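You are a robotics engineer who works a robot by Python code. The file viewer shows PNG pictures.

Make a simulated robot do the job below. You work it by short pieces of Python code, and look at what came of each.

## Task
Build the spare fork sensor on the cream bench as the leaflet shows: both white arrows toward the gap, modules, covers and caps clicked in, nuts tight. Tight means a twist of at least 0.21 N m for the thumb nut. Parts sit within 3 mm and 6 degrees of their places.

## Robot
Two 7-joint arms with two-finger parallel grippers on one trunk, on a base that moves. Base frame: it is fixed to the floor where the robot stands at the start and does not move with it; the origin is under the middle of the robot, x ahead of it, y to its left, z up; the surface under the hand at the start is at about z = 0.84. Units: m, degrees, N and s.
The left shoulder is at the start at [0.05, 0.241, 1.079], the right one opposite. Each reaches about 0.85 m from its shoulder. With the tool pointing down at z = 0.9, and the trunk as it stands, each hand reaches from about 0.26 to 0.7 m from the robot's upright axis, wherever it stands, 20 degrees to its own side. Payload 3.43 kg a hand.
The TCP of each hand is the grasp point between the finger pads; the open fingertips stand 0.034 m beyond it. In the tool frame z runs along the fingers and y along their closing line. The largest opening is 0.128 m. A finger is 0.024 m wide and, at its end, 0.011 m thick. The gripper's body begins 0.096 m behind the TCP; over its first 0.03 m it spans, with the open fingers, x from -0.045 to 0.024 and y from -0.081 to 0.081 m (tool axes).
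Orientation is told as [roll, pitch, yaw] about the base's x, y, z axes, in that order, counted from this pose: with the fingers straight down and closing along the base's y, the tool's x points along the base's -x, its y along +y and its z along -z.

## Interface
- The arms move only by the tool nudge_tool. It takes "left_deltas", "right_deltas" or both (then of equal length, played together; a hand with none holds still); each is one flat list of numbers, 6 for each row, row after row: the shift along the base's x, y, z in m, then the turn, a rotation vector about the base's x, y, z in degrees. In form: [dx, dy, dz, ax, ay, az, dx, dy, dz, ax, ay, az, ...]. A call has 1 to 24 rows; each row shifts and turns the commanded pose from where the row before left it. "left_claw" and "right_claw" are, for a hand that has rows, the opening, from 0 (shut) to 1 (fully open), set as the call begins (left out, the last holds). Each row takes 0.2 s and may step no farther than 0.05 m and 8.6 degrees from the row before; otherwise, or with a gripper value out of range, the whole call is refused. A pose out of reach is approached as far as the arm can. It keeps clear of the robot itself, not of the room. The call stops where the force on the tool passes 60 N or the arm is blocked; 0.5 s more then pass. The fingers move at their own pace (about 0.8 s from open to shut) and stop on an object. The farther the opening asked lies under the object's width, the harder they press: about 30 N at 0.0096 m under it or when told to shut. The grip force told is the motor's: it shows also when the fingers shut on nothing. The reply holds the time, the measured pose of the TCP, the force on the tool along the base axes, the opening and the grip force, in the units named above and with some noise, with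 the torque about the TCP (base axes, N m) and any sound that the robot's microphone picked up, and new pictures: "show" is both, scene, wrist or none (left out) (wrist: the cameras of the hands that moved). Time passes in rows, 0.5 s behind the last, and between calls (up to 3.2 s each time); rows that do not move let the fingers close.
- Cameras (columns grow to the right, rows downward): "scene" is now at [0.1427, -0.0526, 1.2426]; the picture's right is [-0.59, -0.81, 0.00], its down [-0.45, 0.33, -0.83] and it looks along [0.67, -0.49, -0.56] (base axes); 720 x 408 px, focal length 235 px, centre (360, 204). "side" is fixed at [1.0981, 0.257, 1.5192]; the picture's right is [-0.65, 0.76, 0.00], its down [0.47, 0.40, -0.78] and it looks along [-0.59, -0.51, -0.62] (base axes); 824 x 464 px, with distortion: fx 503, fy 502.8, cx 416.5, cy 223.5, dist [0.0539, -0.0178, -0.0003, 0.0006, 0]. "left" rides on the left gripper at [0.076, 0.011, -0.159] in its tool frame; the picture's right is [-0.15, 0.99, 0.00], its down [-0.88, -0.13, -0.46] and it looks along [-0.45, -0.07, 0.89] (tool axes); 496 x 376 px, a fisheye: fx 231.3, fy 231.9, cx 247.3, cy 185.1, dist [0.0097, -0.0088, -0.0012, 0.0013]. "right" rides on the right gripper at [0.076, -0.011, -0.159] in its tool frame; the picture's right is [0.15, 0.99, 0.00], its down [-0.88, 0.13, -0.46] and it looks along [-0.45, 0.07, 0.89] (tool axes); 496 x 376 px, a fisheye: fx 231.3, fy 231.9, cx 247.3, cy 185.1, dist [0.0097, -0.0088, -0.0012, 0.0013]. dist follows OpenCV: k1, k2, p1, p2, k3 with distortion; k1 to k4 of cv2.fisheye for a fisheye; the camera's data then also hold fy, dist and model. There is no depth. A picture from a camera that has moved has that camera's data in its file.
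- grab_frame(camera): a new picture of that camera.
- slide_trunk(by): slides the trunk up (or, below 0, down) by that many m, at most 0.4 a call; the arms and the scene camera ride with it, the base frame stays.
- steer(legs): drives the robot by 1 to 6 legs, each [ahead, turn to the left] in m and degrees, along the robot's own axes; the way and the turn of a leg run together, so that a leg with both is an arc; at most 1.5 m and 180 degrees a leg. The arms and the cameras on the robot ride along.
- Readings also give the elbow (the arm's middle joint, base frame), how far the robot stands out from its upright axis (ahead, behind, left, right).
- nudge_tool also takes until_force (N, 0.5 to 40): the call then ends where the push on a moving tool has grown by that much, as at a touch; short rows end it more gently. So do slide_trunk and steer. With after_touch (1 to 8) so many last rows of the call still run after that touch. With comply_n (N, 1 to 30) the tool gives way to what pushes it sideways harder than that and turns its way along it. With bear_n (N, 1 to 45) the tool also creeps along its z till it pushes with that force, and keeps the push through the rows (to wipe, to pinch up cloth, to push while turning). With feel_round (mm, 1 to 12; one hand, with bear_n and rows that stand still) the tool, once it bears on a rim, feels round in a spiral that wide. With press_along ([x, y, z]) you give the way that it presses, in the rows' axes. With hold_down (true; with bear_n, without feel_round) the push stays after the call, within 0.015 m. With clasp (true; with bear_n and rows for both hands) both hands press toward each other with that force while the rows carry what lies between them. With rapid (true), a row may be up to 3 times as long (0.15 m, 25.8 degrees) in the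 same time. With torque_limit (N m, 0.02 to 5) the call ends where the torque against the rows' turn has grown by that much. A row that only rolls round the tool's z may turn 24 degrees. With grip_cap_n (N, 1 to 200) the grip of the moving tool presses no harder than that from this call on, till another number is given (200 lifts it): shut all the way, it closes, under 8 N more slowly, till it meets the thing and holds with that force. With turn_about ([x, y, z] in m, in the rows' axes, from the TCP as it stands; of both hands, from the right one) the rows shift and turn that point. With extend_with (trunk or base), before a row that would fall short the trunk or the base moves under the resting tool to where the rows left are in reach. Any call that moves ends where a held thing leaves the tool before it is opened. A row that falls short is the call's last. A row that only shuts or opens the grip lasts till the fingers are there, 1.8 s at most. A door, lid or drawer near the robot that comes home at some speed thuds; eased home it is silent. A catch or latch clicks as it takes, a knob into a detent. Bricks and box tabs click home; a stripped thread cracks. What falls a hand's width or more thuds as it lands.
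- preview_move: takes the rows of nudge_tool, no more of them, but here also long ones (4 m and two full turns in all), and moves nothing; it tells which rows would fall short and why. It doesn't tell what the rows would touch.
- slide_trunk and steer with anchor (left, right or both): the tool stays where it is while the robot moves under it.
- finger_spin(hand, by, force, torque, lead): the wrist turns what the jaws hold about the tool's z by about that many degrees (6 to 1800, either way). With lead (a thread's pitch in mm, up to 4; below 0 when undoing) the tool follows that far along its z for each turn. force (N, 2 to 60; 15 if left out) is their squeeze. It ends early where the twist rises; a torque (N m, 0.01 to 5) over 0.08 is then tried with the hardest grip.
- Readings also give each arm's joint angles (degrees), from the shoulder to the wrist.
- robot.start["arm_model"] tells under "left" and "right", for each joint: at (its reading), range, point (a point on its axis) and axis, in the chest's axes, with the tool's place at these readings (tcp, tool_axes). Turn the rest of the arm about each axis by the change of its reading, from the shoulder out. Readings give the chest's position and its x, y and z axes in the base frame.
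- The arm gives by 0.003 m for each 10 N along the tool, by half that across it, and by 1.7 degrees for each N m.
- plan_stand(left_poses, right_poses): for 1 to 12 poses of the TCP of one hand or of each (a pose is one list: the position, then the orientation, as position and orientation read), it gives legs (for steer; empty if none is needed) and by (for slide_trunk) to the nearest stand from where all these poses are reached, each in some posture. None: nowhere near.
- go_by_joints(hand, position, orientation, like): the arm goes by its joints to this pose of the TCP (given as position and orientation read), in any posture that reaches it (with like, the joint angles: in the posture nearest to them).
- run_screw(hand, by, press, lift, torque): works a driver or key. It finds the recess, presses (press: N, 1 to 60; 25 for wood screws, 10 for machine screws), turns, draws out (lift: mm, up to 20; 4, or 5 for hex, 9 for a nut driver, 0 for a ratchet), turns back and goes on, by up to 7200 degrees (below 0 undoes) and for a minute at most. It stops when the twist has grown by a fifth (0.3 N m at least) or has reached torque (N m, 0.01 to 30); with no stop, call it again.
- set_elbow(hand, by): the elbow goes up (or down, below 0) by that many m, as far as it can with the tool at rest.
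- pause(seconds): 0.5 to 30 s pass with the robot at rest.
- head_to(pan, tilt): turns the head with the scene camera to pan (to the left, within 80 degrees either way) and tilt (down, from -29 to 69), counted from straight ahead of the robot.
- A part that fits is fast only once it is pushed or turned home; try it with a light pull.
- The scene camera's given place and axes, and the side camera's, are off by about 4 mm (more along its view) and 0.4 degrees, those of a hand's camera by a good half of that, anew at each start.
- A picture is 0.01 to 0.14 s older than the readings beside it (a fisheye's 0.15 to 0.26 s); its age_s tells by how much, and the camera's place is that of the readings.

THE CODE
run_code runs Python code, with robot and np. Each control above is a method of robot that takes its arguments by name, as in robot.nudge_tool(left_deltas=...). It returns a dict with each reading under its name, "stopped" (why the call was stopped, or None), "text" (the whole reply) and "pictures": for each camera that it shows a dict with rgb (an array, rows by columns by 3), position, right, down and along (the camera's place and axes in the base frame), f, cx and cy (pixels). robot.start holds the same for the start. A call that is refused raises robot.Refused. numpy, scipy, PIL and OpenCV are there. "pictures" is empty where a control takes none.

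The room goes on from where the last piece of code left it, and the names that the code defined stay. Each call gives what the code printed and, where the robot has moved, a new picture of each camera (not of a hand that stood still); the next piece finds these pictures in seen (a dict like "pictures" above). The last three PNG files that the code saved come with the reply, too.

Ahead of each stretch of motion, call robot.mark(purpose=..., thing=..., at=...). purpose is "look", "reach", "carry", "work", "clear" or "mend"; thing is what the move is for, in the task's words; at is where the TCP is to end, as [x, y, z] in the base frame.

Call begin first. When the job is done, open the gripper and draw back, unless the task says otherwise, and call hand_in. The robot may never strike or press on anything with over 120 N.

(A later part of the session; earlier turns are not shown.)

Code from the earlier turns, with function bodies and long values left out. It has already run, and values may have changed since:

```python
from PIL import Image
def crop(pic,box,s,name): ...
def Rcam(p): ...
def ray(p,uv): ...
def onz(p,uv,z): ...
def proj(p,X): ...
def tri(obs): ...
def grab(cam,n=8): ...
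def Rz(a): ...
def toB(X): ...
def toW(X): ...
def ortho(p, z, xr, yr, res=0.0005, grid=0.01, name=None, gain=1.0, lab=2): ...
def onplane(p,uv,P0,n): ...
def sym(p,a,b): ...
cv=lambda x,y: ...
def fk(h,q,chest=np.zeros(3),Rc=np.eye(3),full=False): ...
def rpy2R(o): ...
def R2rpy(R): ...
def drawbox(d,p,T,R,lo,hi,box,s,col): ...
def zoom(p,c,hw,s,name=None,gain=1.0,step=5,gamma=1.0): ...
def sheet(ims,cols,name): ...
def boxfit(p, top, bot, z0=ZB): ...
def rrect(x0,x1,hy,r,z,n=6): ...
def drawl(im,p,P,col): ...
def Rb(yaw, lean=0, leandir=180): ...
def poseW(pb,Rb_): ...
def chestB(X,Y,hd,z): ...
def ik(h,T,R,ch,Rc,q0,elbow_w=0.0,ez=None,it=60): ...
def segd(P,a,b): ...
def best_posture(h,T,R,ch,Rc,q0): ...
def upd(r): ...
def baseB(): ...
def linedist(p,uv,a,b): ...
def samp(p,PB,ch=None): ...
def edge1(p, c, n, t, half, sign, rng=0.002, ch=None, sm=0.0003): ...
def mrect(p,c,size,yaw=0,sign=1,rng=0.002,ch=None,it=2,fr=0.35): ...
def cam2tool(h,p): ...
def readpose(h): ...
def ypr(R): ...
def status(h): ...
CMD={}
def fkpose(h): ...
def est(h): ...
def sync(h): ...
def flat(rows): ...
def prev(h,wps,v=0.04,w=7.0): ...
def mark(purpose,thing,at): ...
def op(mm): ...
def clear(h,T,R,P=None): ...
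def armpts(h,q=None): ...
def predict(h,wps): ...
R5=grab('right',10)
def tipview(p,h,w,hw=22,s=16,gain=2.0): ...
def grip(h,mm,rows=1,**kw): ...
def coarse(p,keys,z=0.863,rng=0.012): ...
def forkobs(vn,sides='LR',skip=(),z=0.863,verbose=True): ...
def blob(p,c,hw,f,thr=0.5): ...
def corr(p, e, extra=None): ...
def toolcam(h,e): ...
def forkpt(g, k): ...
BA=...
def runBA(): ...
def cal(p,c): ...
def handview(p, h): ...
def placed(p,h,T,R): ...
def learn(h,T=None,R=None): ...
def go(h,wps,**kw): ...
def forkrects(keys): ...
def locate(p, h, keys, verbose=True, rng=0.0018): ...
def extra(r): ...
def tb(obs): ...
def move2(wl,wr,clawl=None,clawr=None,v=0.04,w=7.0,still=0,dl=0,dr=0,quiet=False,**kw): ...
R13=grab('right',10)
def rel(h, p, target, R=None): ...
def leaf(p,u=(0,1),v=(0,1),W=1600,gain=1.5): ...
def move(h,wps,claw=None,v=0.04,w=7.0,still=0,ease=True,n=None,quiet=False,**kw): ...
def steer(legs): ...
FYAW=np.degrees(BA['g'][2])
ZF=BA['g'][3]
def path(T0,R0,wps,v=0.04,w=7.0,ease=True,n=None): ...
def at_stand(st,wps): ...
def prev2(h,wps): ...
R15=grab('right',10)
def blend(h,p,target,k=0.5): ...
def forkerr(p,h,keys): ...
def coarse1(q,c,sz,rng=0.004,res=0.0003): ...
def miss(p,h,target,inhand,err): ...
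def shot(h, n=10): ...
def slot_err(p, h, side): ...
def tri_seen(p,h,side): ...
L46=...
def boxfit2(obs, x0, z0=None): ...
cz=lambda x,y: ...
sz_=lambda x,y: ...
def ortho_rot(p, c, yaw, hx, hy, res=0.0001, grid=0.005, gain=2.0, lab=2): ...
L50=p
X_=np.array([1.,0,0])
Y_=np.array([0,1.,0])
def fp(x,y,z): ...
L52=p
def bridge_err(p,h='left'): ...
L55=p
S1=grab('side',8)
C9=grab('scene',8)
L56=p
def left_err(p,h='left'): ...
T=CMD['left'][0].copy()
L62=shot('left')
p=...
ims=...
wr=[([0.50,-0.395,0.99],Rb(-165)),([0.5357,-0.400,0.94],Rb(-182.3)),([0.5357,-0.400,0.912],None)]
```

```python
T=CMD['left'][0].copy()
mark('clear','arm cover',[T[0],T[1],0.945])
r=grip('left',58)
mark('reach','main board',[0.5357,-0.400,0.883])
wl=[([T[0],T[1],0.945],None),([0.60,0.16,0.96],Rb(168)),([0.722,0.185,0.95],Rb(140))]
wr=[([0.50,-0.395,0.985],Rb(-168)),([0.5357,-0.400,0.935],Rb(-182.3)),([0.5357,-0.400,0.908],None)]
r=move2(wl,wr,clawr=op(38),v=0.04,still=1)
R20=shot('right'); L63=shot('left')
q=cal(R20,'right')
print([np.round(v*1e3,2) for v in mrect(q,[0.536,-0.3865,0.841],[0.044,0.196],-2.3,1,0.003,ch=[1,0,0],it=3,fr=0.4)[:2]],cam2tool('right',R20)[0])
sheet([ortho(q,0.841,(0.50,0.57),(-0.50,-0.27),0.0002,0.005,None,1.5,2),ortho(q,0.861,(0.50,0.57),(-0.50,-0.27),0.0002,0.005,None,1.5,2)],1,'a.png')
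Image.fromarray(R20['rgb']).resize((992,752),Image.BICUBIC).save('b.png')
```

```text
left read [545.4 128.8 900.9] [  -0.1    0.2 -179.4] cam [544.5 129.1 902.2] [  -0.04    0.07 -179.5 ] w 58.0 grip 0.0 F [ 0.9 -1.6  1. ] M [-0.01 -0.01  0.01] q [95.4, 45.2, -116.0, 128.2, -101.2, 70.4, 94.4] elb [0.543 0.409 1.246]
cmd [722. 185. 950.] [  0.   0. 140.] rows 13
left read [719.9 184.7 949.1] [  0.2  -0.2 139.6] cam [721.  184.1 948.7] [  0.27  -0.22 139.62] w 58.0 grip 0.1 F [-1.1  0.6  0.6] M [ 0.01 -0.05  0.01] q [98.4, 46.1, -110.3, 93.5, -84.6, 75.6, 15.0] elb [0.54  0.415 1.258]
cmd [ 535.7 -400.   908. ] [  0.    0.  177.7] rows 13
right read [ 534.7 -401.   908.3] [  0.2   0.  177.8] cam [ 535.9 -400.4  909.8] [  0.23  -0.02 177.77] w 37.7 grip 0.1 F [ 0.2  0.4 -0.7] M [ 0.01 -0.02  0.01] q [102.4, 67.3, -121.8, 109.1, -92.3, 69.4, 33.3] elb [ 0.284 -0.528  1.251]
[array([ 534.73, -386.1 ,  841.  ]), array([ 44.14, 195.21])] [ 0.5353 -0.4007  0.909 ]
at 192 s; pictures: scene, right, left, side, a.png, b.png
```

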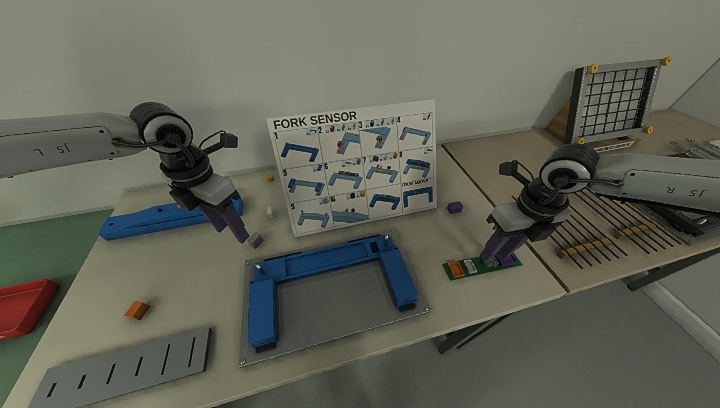

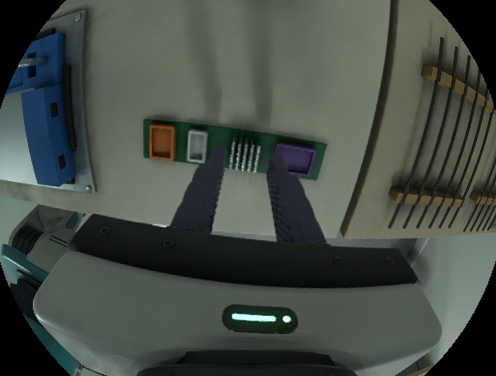

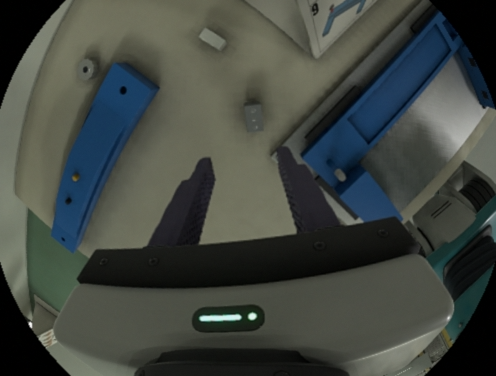

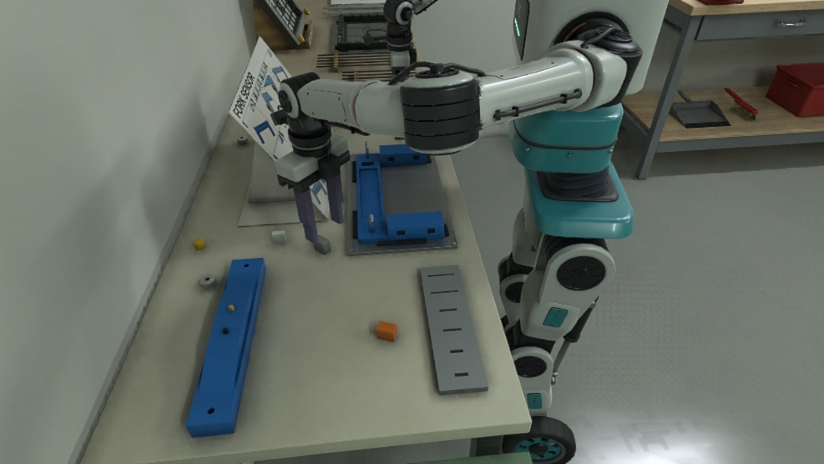

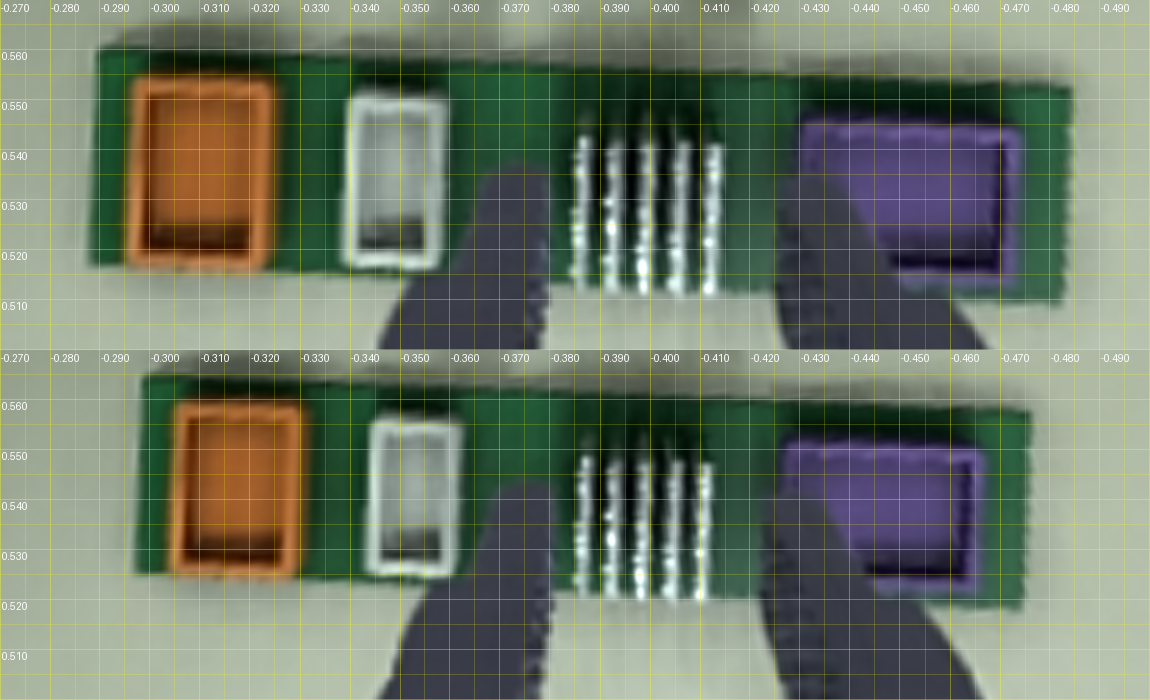

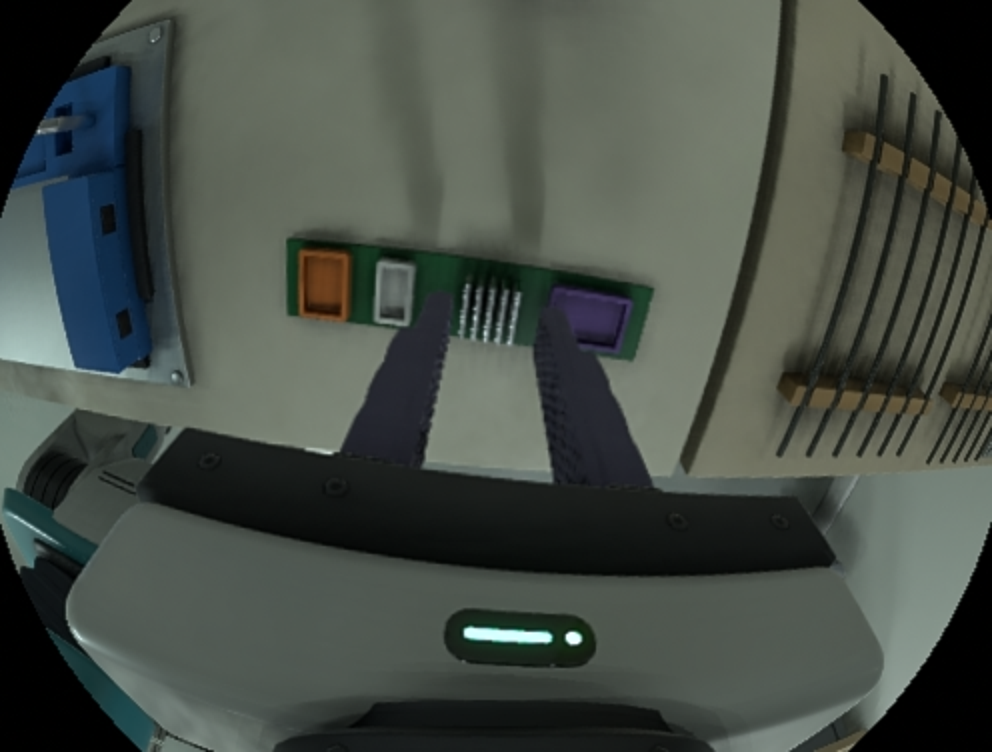

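```python
r=move('right',[([0.5349,-0.3982,0.898],None),([0.5349,-0.3982,0.8838],None)],v=0.015,claw=op(35),quiet=True)
r=grip('right',10)
R21=shot('right'); hv=handview(R21,'right'); T,R=est('right'); print(T)
zb=0.841-T[2]
sheet([ortho(hv,zb,(-0.035,0.035),(-0.11,0.11),0.0002,0.005,None,1.5,2)],1,'a.png')
def pcb_in_hand(p,zb):
    hv=handview(p,'right'); ch=[1,0,0]; o={}
    yc=-0.012
    # long edges at both ends
    for y in(-0.104,-0.069,0.08):
        a=edge1(hv,np.array([0.022,y,zb]),X_,Y_,0.003,1,0.003,ch); b=edge1(hv,np.array([-0.022,y,zb]),-X_,Y_,0.003,1,0.003,ch)
        o[y]=(round((0.022+a[0])*1e3,2),round((-0.022-b[0])*1e3,2),round((a[0]-b[0])/2*1e3,2))
    a=edge1(hv,np.array([0,yc+0.098,zb]),Y_,X_,0.015,1,0.003,ch)[0]; b=edge1(hv,np.array([0,yc-0.098,zb]),-Y_,X_,0.015,1,0.003,ch)[0]
    print(o,'ends',round((yc+0.098+a)*1e3,2),round((yc-0.098-b)*1e3,2),'len',round((0.196+a+b)*1e3,2),'centre',round((yc+(a-b)/2)*1e3,2))
pcb_in_hand(R21,zb)
```

```text
right read [ 534.  -399.   884.9] [  0.3   0.  177.8] cam [ 536.1 -397.3  884.9] [  0.16  -0.05 177.83] w 25.2 grip 29.6 F [ 0.3 -1.  -0.4] M [-0.01  0.    0.  ] q [99.7, 66.3, -121.7, 108.5, -93.9, 67.3, 34.3] elb [ 0.289 -0.526  1.239]
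[ 0.5351 -0.3982  0.8849]
{-0.104: (np.float64(22.7), np.float64(-21.65), np.float64(0.53)), -0.069: (np.float64(22.6), np.float64(-21.64), np.float64(0.48)), 0.08: (np.float64(22.58), np.float64(-21.66), np.float64(0.46))} ends 84.99 -111.05 len 196.04 centre -13.03
at 194 s; pictures: scene, right, side, a.png
```

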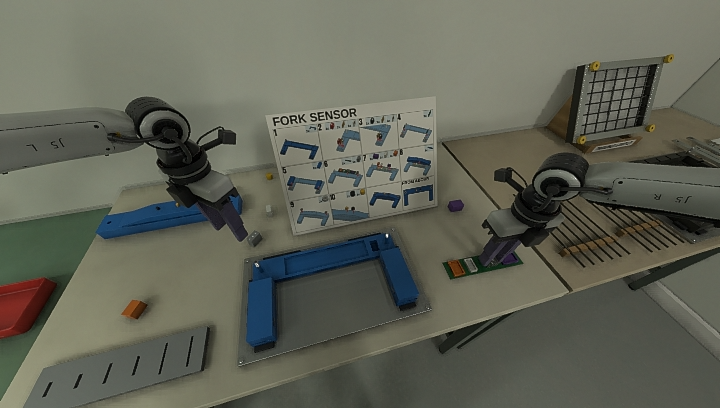

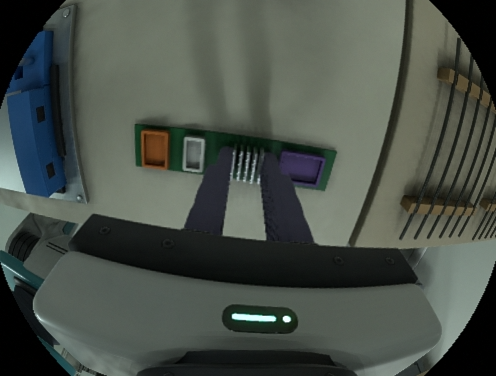

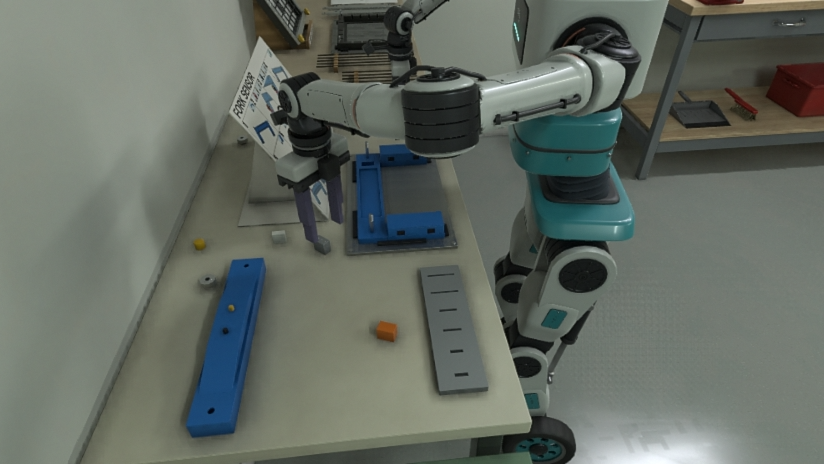

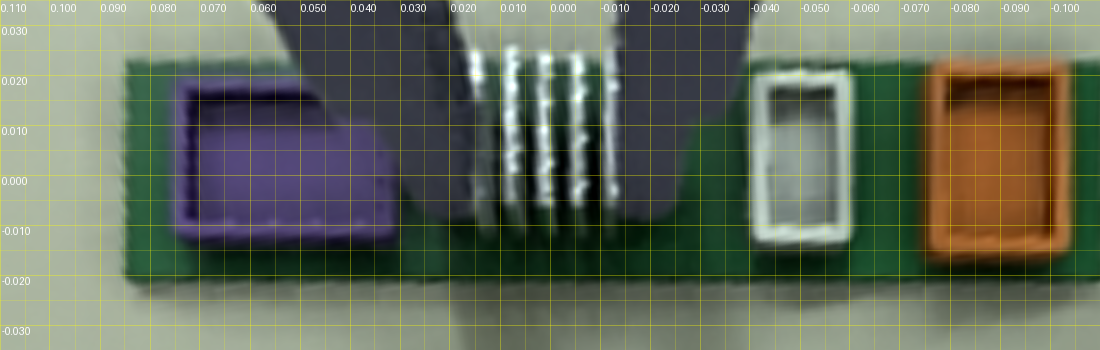

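```python
pin=np.array([0.0005,-0.013,zb])
tg=np.array([0.6358,-0.0283])
mark('carry','main board',[tg[0],tg[1],0.9012])
wps=[([0.535,-0.398,0.905],None),([0.545,-0.38,0.95],None),([0.585,-0.27,0.968],Rb(-181)),([0.63,-0.06,0.964],Rb(-179.45)),([tg[0],tg[1],0.94],None),([tg[0],tg[1],0.9105],None)]
r=move('right',wps,v=0.035,still=3)
R22=shot('right'); pcb_in_hand(R22,zb); hv=handview(R22,'right'); T,R=est('right')
sheet([ortho(hv,zb,(-0.04,0.04),(-0.14,0.12),0.0002,0.005,None,2,2),ortho(hv,ZF-T[2],(-0.04,0.04),(-0.14,0.12),0.0002,0.005,None,2,2)],1,'a.png')
```

```text
cmd [635.8 -28.3 910.5] [   0.      0.   -179.45] rows 18
right read [636.6 -28.6 908.5] [   0.1   -0.2 -179.5] cam [636.7 -26.6 909.6] [  -0.16   -0.24 -179.45] w 25.2 grip 30.0 F [ 0.3 -0.2 -0.5] M [-0.   -0.01 -0.02] q [94.2, 3.1, -110.7, 81.5, -82.3, 70.5, 66.0] elb [ 0.503 -0.279  1.242]
{-0.104: (np.float64(19.69), np.float64(-23.52), np.float64(-1.92)), -0.069: (np.float64(21.57), np.float64(-23.51), np.float64(-0.97)), 0.08: (np.float64(25.44), np.float64(-23.63), np.float64(0.91))} ends 86.91 -108.69 len 195.59 centre -10.89
at 197 s; pictures: scene, right, side, a.png
```

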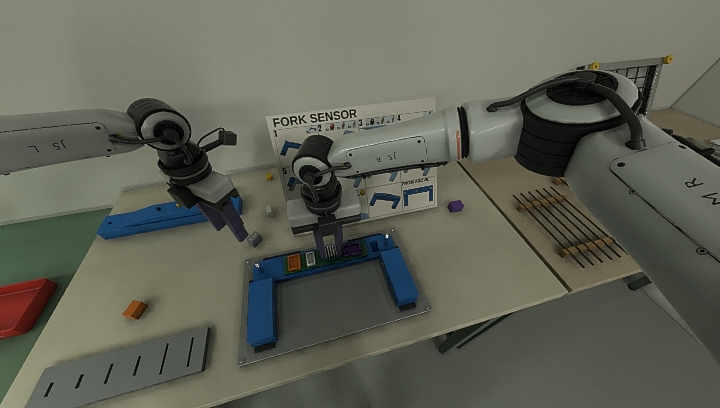

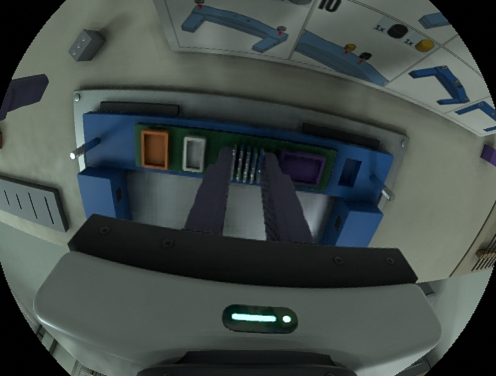

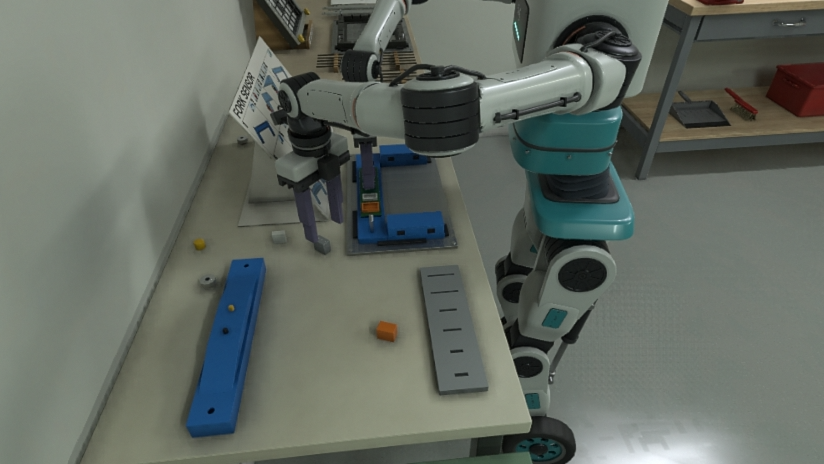

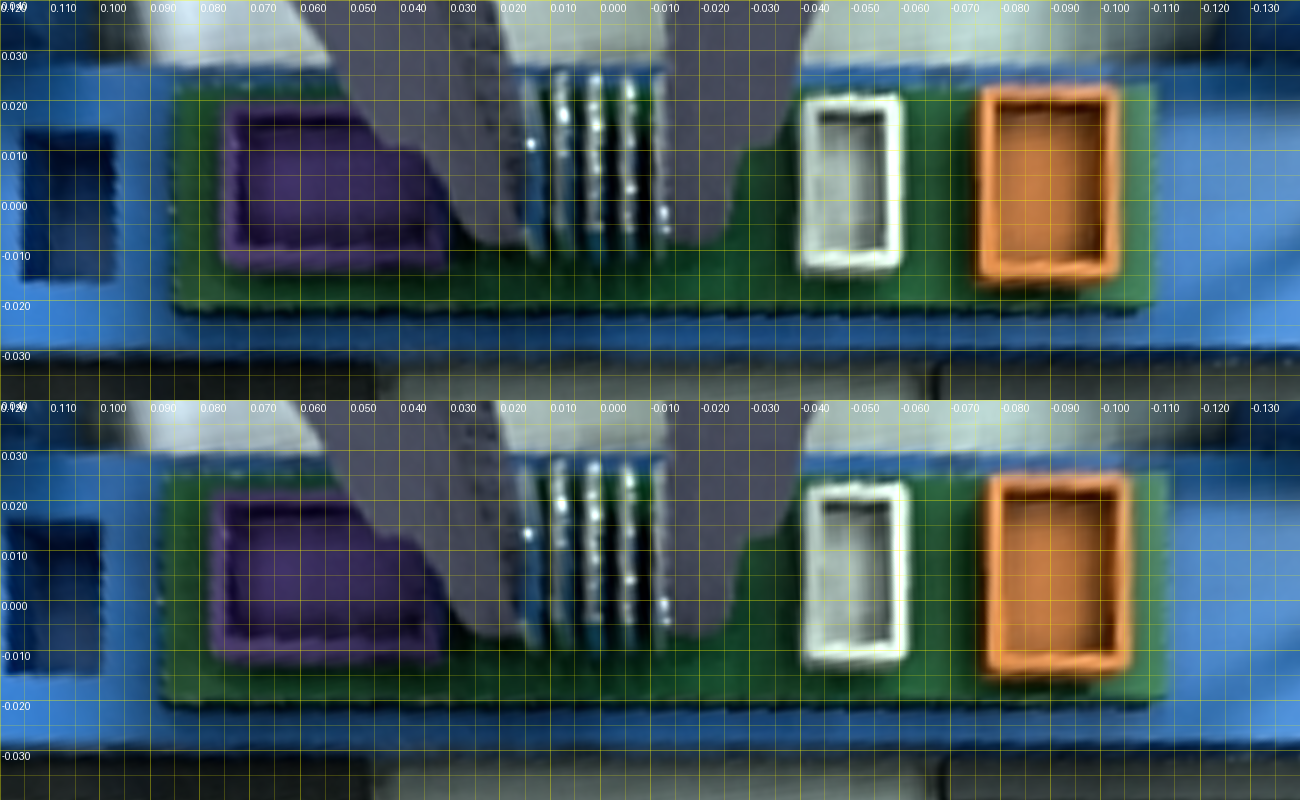

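```python
def pcb_vs_tray(p,verbose=True):
    hv=handview(p,'right'); ch=[0,-1,1]; q=cal(p,'right')
    ys=(-0.1075,-0.069,0.08); far=[0.022+edge1(hv,np.array([0.0225,y,zb]),X_,Y_,0.002,1,0.002,ch)[0]+0.0005 for y in ys]
    a=-0.111-edge1(hv,np.array([0,-0.111,zb]),-Y_,X_,0.015,1,0.003,ch)[0]; b=0.085+edge1(hv,np.array([0,0.085,zb]),Y_,X_,0.015,1,0.003,ch)[0]
    print('board far edge',(np.array(far)*1e3).round(2),'ends',round(a*1e3,2),round(b*1e3,2))
    ex=Rz(np.radians(FYAW))@[1.,0,0]; ey=Rz(np.radians(FYAW))@[0,1.,0]
    yb=np.array([0.15,0.11,0.08,0.03,0,-0.03,-0.08,-0.11,-0.14])
    bk=np.array([edge1(q,fp(0.1488,y,ZF),ex,ey,0.005,-1,0.003,[-.7,0,1])[0] for y in yb])
    yf=np.array([0.105,0.085,0.06,-0.085,-0.1])
    fr=np.array([-edge1(q,fp(0.0908,y,ZF),-ex,ey,0.005,-1,0.003,[-1,0,1])[0] for y in yf])
    yt=np.array([0.085,0.05,0,-0.05,-0.085])
    tb_=np.array([edge1(q,fp(0.1423,y,ZF),ex,ey,0.006,1,0.002,[0,0,1])[0] for y in yt])
    ouL=np.mean([edge1(q,fp(x,0.169,ZF),ey,ex,0.004,-1,0.003,[-.7,0,1])[0] for x in(0.1,0.14)])
    ouR=-np.mean([edge1(q,fp(x,-0.169,ZF),-ey,ex,0.004,-1,0.003,[-.7,0,1])[0] for x in(0.1,0.14)])
    g=forkerr(p,'right',['gy'])
    for n,v in(('back',bk),('front',fr),('trayback',tb_),('outer',[ouL,ouR])): print(n,(np.array(v)*1e3).round(2))
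    kb=np.polyfit(yb,bk,1); kt=np.polyfit(yt,tb_,1); kf=np.polyfit(yf,fr,1)
    print('yaw fork',[round(FYAW-np.degrees(k[0]),2) for k in(kb,kf,kt)],'x',[round(k[1]*1e3,2) for k in(kb,kf,kt)],'hand',ypr(cam2tool('right',p)[1]))
    return np.array([(kb[1]+kf[1])/2,(ouL+ouR)/2,0]),g
e,g=pcb_vs_tray(R22)
miss(R22,'right',fp(0.1198,0,ZF-0.003),pin,e)
sheet([zoom(R22,(160,150),(35,35),9,gain=2.2),zoom(R22,(335,170),(35,35),9,gain=2.2)],2,'a.png')
```

```text
board far edge [22.88 22.7  22.63] ends -111.14 85.32
gy seen-model [ 0.04 -1.21  0.  ] [31.1 19.1] 16.6
back [-0.56 -0.36 -0.17  0.67  0.7   1.28  1.6   0.56  0.5 ]
front [-0.52 -0.52 -0.11  0.14  0.29]
trayback [-0.26  0.01  0.05  0.4   0.57]
outer [-2.16 -1.59]
yaw fork [np.float64(0.74), np.float64(0.65), np.float64(0.71)] x [np.float64(0.48), np.float64(-0.1), np.float64(0.15)] hand [  -0.03   -0.22 -179.48]
to go [ 0.31 -2.65 -7.88]
at 197 s; pictures: a.png
```

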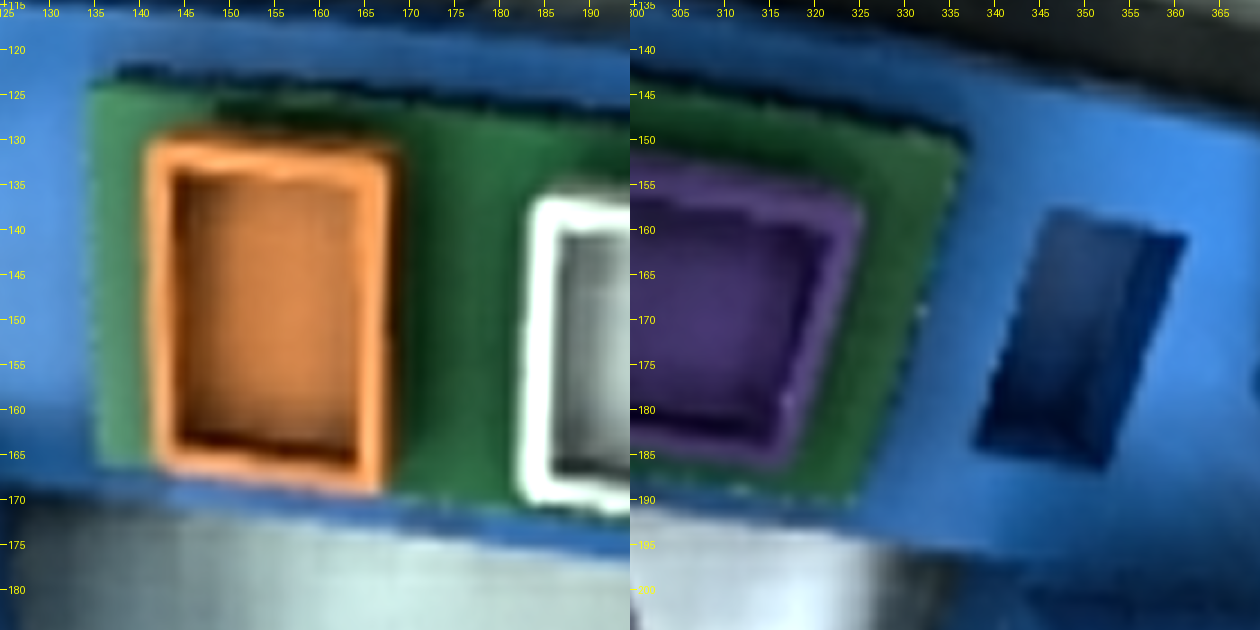

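```python
T=CMD['right'][0].copy()
r=move('right',[(T+[0.0003,-0.0020,-0.001],Rb(-179.3))],v=0.002,still=3,ease=False)
R23=shot('right'); e,g=pcb_vs_tray(R23)
miss(R23,'right',fp(0.1198,0,ZF-0.003),pin,e+[0,0.0003,0])
sheet([zoom(R23,(160,150),(35,35),9,gain=2.2),zoom(R23,(335,170),(35,35),9,gain=2.2)],2,'a.png')
```

```text
cmd [636.1 -30.3 909.5] [   0.     0.  -179.3] rows 5
right read [637.  -30.1 909.6] [   0.1   -0.2 -179.5] cam [638.4 -29.9 909.8] [  -0.     -0.24 -179.5 ] w 25.2 grip 30.1 F [ 0.4  0.6 -1. ] M [-0.02 -0.01  0.04] q [94.2, 3.4, -110.7, 81.7, -82.3, 70.5, 65.8] elb [ 0.503 -0.28   1.244]
board far edge [22.95 22.7  22.72] ends -111.12 85.15
gy seen-model [ 0.36 -1.13  0.  ] [31.1 19.1] 15.0
back [-0.23 -0.03  0.37  1.15  1.72  2.12  1.97  0.89  0.85]
front [-0.01  0.03  0.32  0.58  0.63]
trayback [-0.38  0.87  0.61  1.3   1.23]
outer [-2.22 -1.4 ]
yaw fork [np.float64(0.74), np.float64(0.61), np.float64(0.91)] x [np.float64(0.98), np.float64(0.35), np.float64(0.72)] hand [   0.05   -0.22 -179.5 ]
to go [-0.27  0.22 -8.52]
at 199 s; pictures: scene, side, a.png
```

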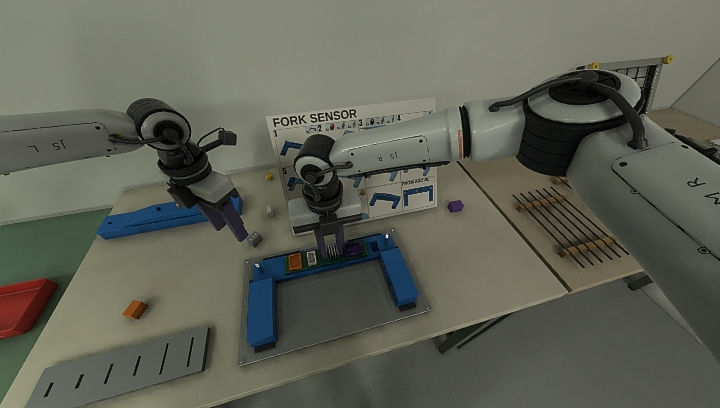

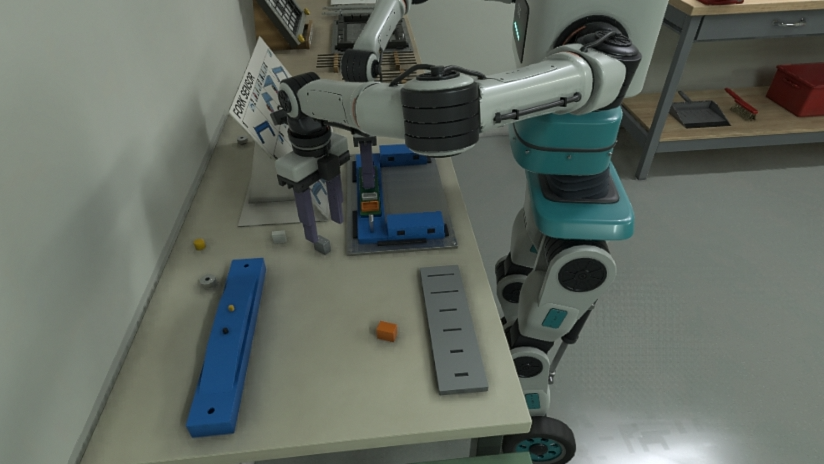

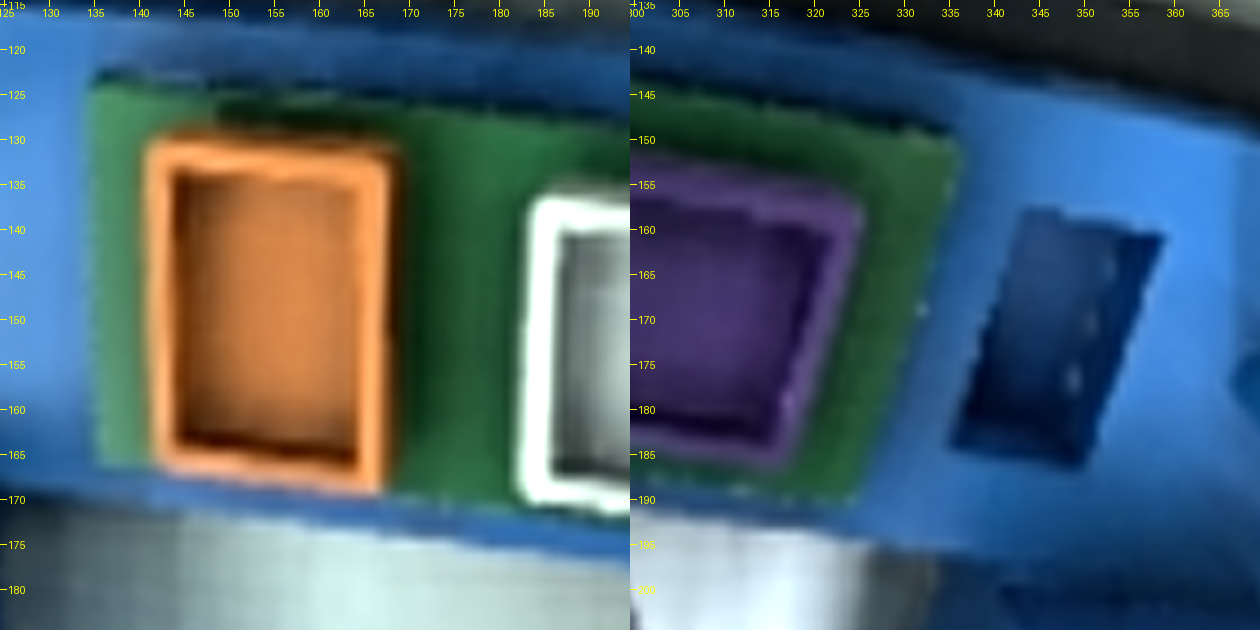

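```python
T=CMD['right'][0].copy()
r=move('right',[(T+[-0.0002,0.0002,-0.001],Rb(-179.22)),(T+[-0.0002,0.0002,-0.012],None)],v=0.002,ease=False,until_force=4)
R24=shot('right'); e,g=pcb_vs_tray(R24)
miss(R24,'right',fp(0.1198,0,ZF-0.003),pin,e+[0,0.0003,0])
sheet([zoom(R24,(160,150),(35,35),9,gain=2.2),zoom(R24,(335,170),(35,35),9,gain=2.2)],2,'a.png')
```

```text
["stopped in row 5 (right hand): the force on the tool changed by as much as was asked; the commanded pose now lies on the row's line, as far along as the tool got"]
cmd [637.  -28.8 905.8] [   0.2    -0.14 -179.23] rows 7
right read [636.  -29.5 905.9] [   0.2   -0.1 -179.2] cam [638.  -28.1 905.7] [   0.2    -0.18 -179.26] w 25.2 grip 30.7 F [-0.9  2.2 -0.7] M [ 0.06 -0.   -0.08] q [93.8, 3.0, -111.0, 81.2, -82.6, 70.5, 65.6] elb [ 0.505 -0.282  1.243]
board far edge [22.9  22.84 23.05] ends -111.29 85.16
gy seen-model [-0.3 -0.6  0. ] [31.1 19.2] 17.1
back [-0.86 -0.58 -0.56 -0.51 -0.14  0.87  1.33  0.59  0.17]
front [-0.76 -0.65 -0.44 -0.03  0.01]
trayback [-0.62 -0.44 -0.5  -0.14  0.17]
outer [-1.2  -0.92]
yaw fork [np.float64(0.78), np.float64(0.65), np.float64(0.69)] x [np.float64(0.04), np.float64(-0.33), np.float64(-0.31)] hand [   0.2    -0.14 -179.23]
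to go [-0.37 -0.13 -4.57]
at 200 s; pictures: scene, right, side, a.png
```

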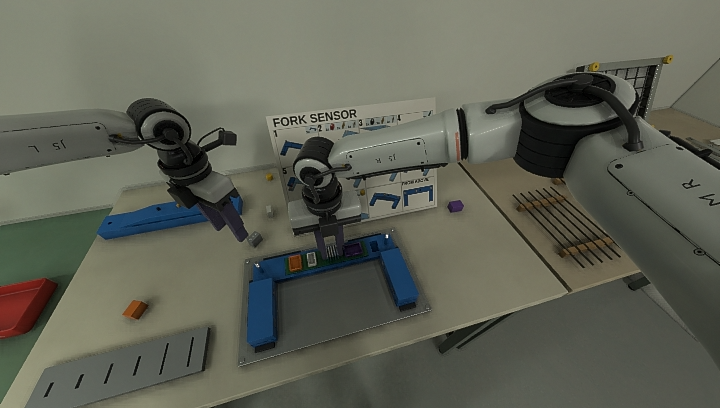

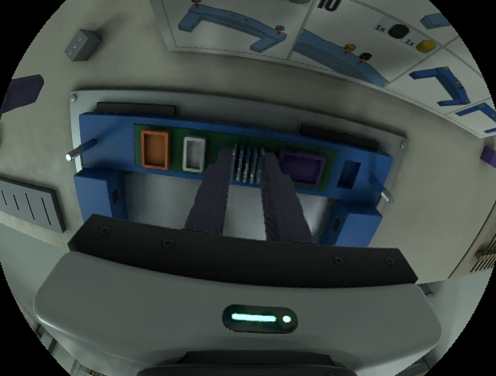

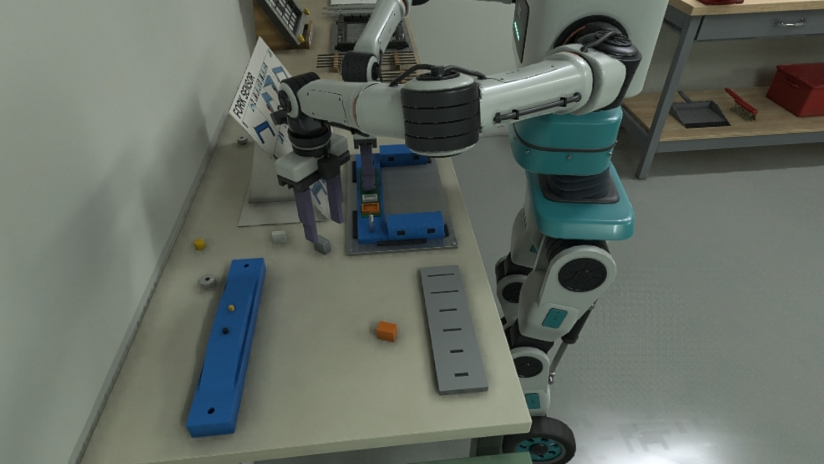

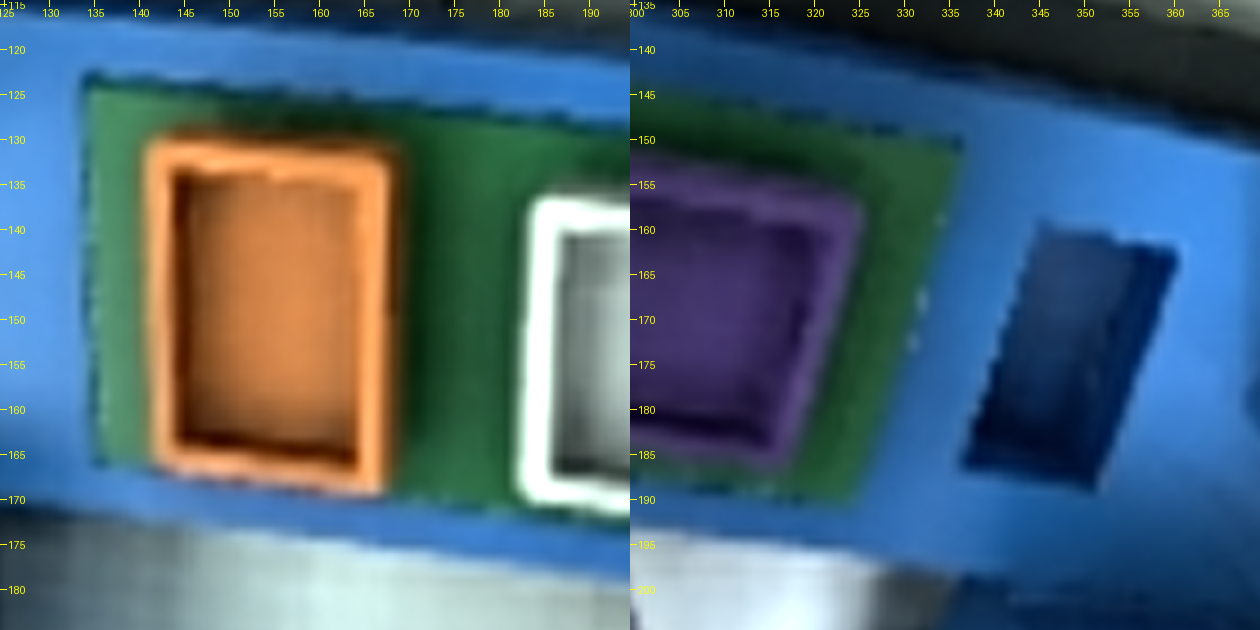

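```python
CMD['right']=(np.r_[T[:2]+[-0.0002,0.0002],0.9058],Rb(-179.22)); T=CMD['right'][0].copy()
r=move('right',[(T+[0,0.0007,-0.0005],Rb(-179.27)),(T+[0,0.0007,-0.008],None)],v=0.0015,ease=False,until_force=6)
R25=shot('right'); e,g=pcb_vs_tray(R25)
miss(R25,'right',fp(0.1198,0,ZF-0.003),pin,e+[0,0.0003,0])
sheet([zoom(R25,(160,150),(35,35),9,gain=2.2),zoom(R25,(335,170),(35,35),9,gain=2.2)],2,'a.png')
```

```text
["stopped in row 6 (right hand): the force on the tool changed by as much as was asked; the commanded pose now lies on the row's line, as far along as the tool got"]
cmd [637.2 -28.7 901.4] [   0.15   -0.08 -179.28] rows 6
right read [636.4 -28.8 901. ] [   0.1   -0.1 -179.2] cam [637.9 -28.6 901.7] [   0.19   -0.07 -179.36] w 25.2 grip 30.1 F [-0.5 -0.2 -0.1] M [-0.06  0.02 -0.03] q [93.5, 3.0, -111.2, 81.4, -83.1, 69.9, 65.9] elb [ 0.504 -0.28   1.239]
board far edge [23.81 23.59 23.78] ends -112.18 85.47
gy seen-model [ 0.25 -0.06  0.  ] [31.1 19.1] 19.4
back [-0.18 -0.02  0.02 -0.01  0.14  1.19  1.95  1.05  0.94]
front [0.01 0.12 0.35 0.58 0.58]
trayback [0.18 0.08 0.12 0.21 0.38]
outer [-1.69 -0.37]
yaw fork [np.float64(0.78), np.float64(0.59), np.float64(0.51)] x [np.float64(0.57), np.float64(0.36), np.float64(0.2)] hand [   0.15   -0.08 -179.28]
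to go [ 0.03 -0.28 -0.15]
at 202 s; pictures: scene, right, side, a.png
```

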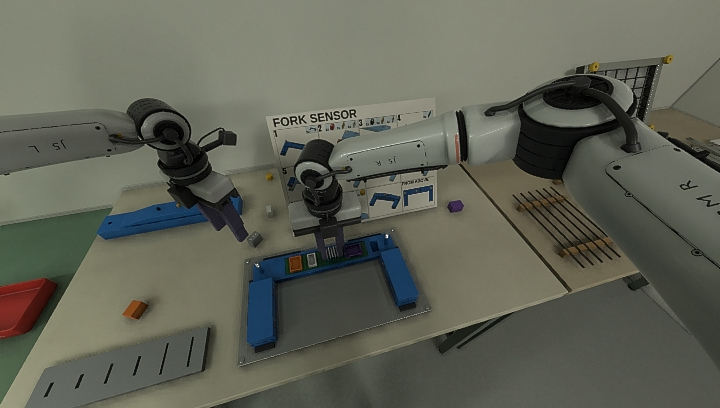

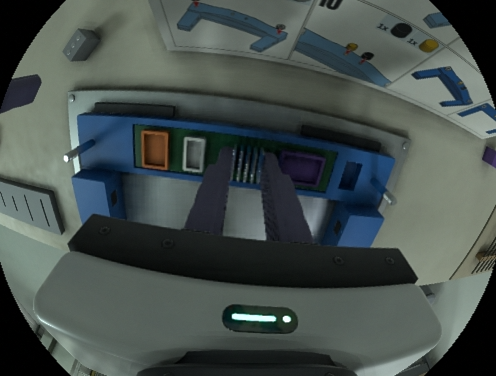

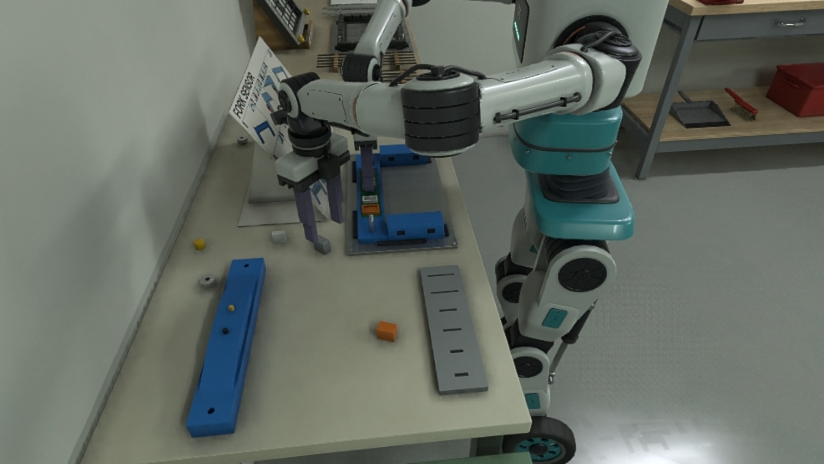

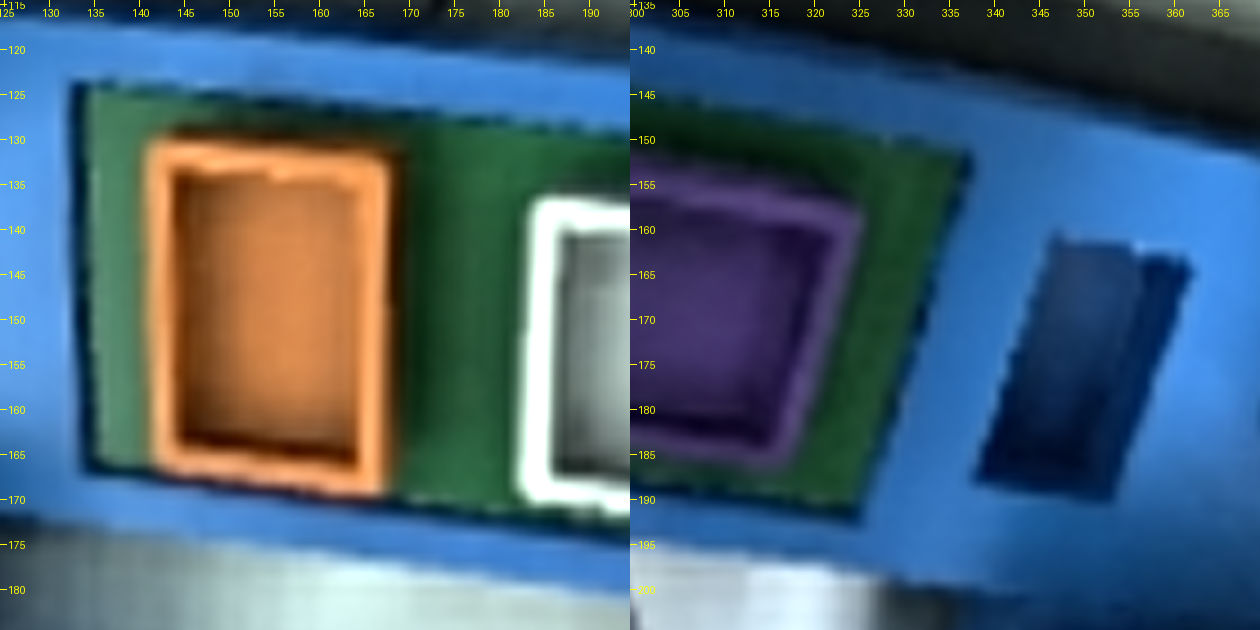

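```python
L64=shot('left'); C10=grab('scene',8); S2=grab('side',8)
q=cal(L64,'left')
ims=[ortho_rot(q,[0.733,0.157,0.866],-40,0.025,0.025,0.00012,0.005,2.0),ortho_rot(cal(S2,'side'),[0.733,0.157,0.866],-40,0.025,0.025,0.00012,0.005,1.6),ortho_rot(cal(R25,'right'),[0.733,0.157,0.866],-40,0.025,0.025,0.00012,0.005,2.0),
 ortho_rot(q,[0.823,0.12,0.862],1,0.025,0.025,0.00012,0.005,1.5),ortho_rot(cal(S2,'side'),[0.823,0.12,0.862],1,0.025,0.025,0.00012,0.005,1.2),ortho_rot(cal(C10,'scene'),[0.823,0.12,0.862],1,0.025,0.025,0.00012,0.005,1.4)]
sheet(ims,3,'a.png')
ims=[ortho_rot(cal(p,h),[0.711,-0.409,0.861],0,0.03,0.03,0.00015,0.005,2.0) for p,h in((C10,'scene'),(S1,'side'),(R25,'right'),(R15,'right'),(R13,'right'),(R5,'right'))]
sheet(ims,3,'b.png')
sheet([ortho(cal(R25,'right'),z,(0.605,0.665),(-0.15,0.09),0.0002,0.005,None,2,2) for z in(0.8575,0.8645)],1,'c.png')
```

```text
at 202 s; pictures: a.png, b.png, c.png
```

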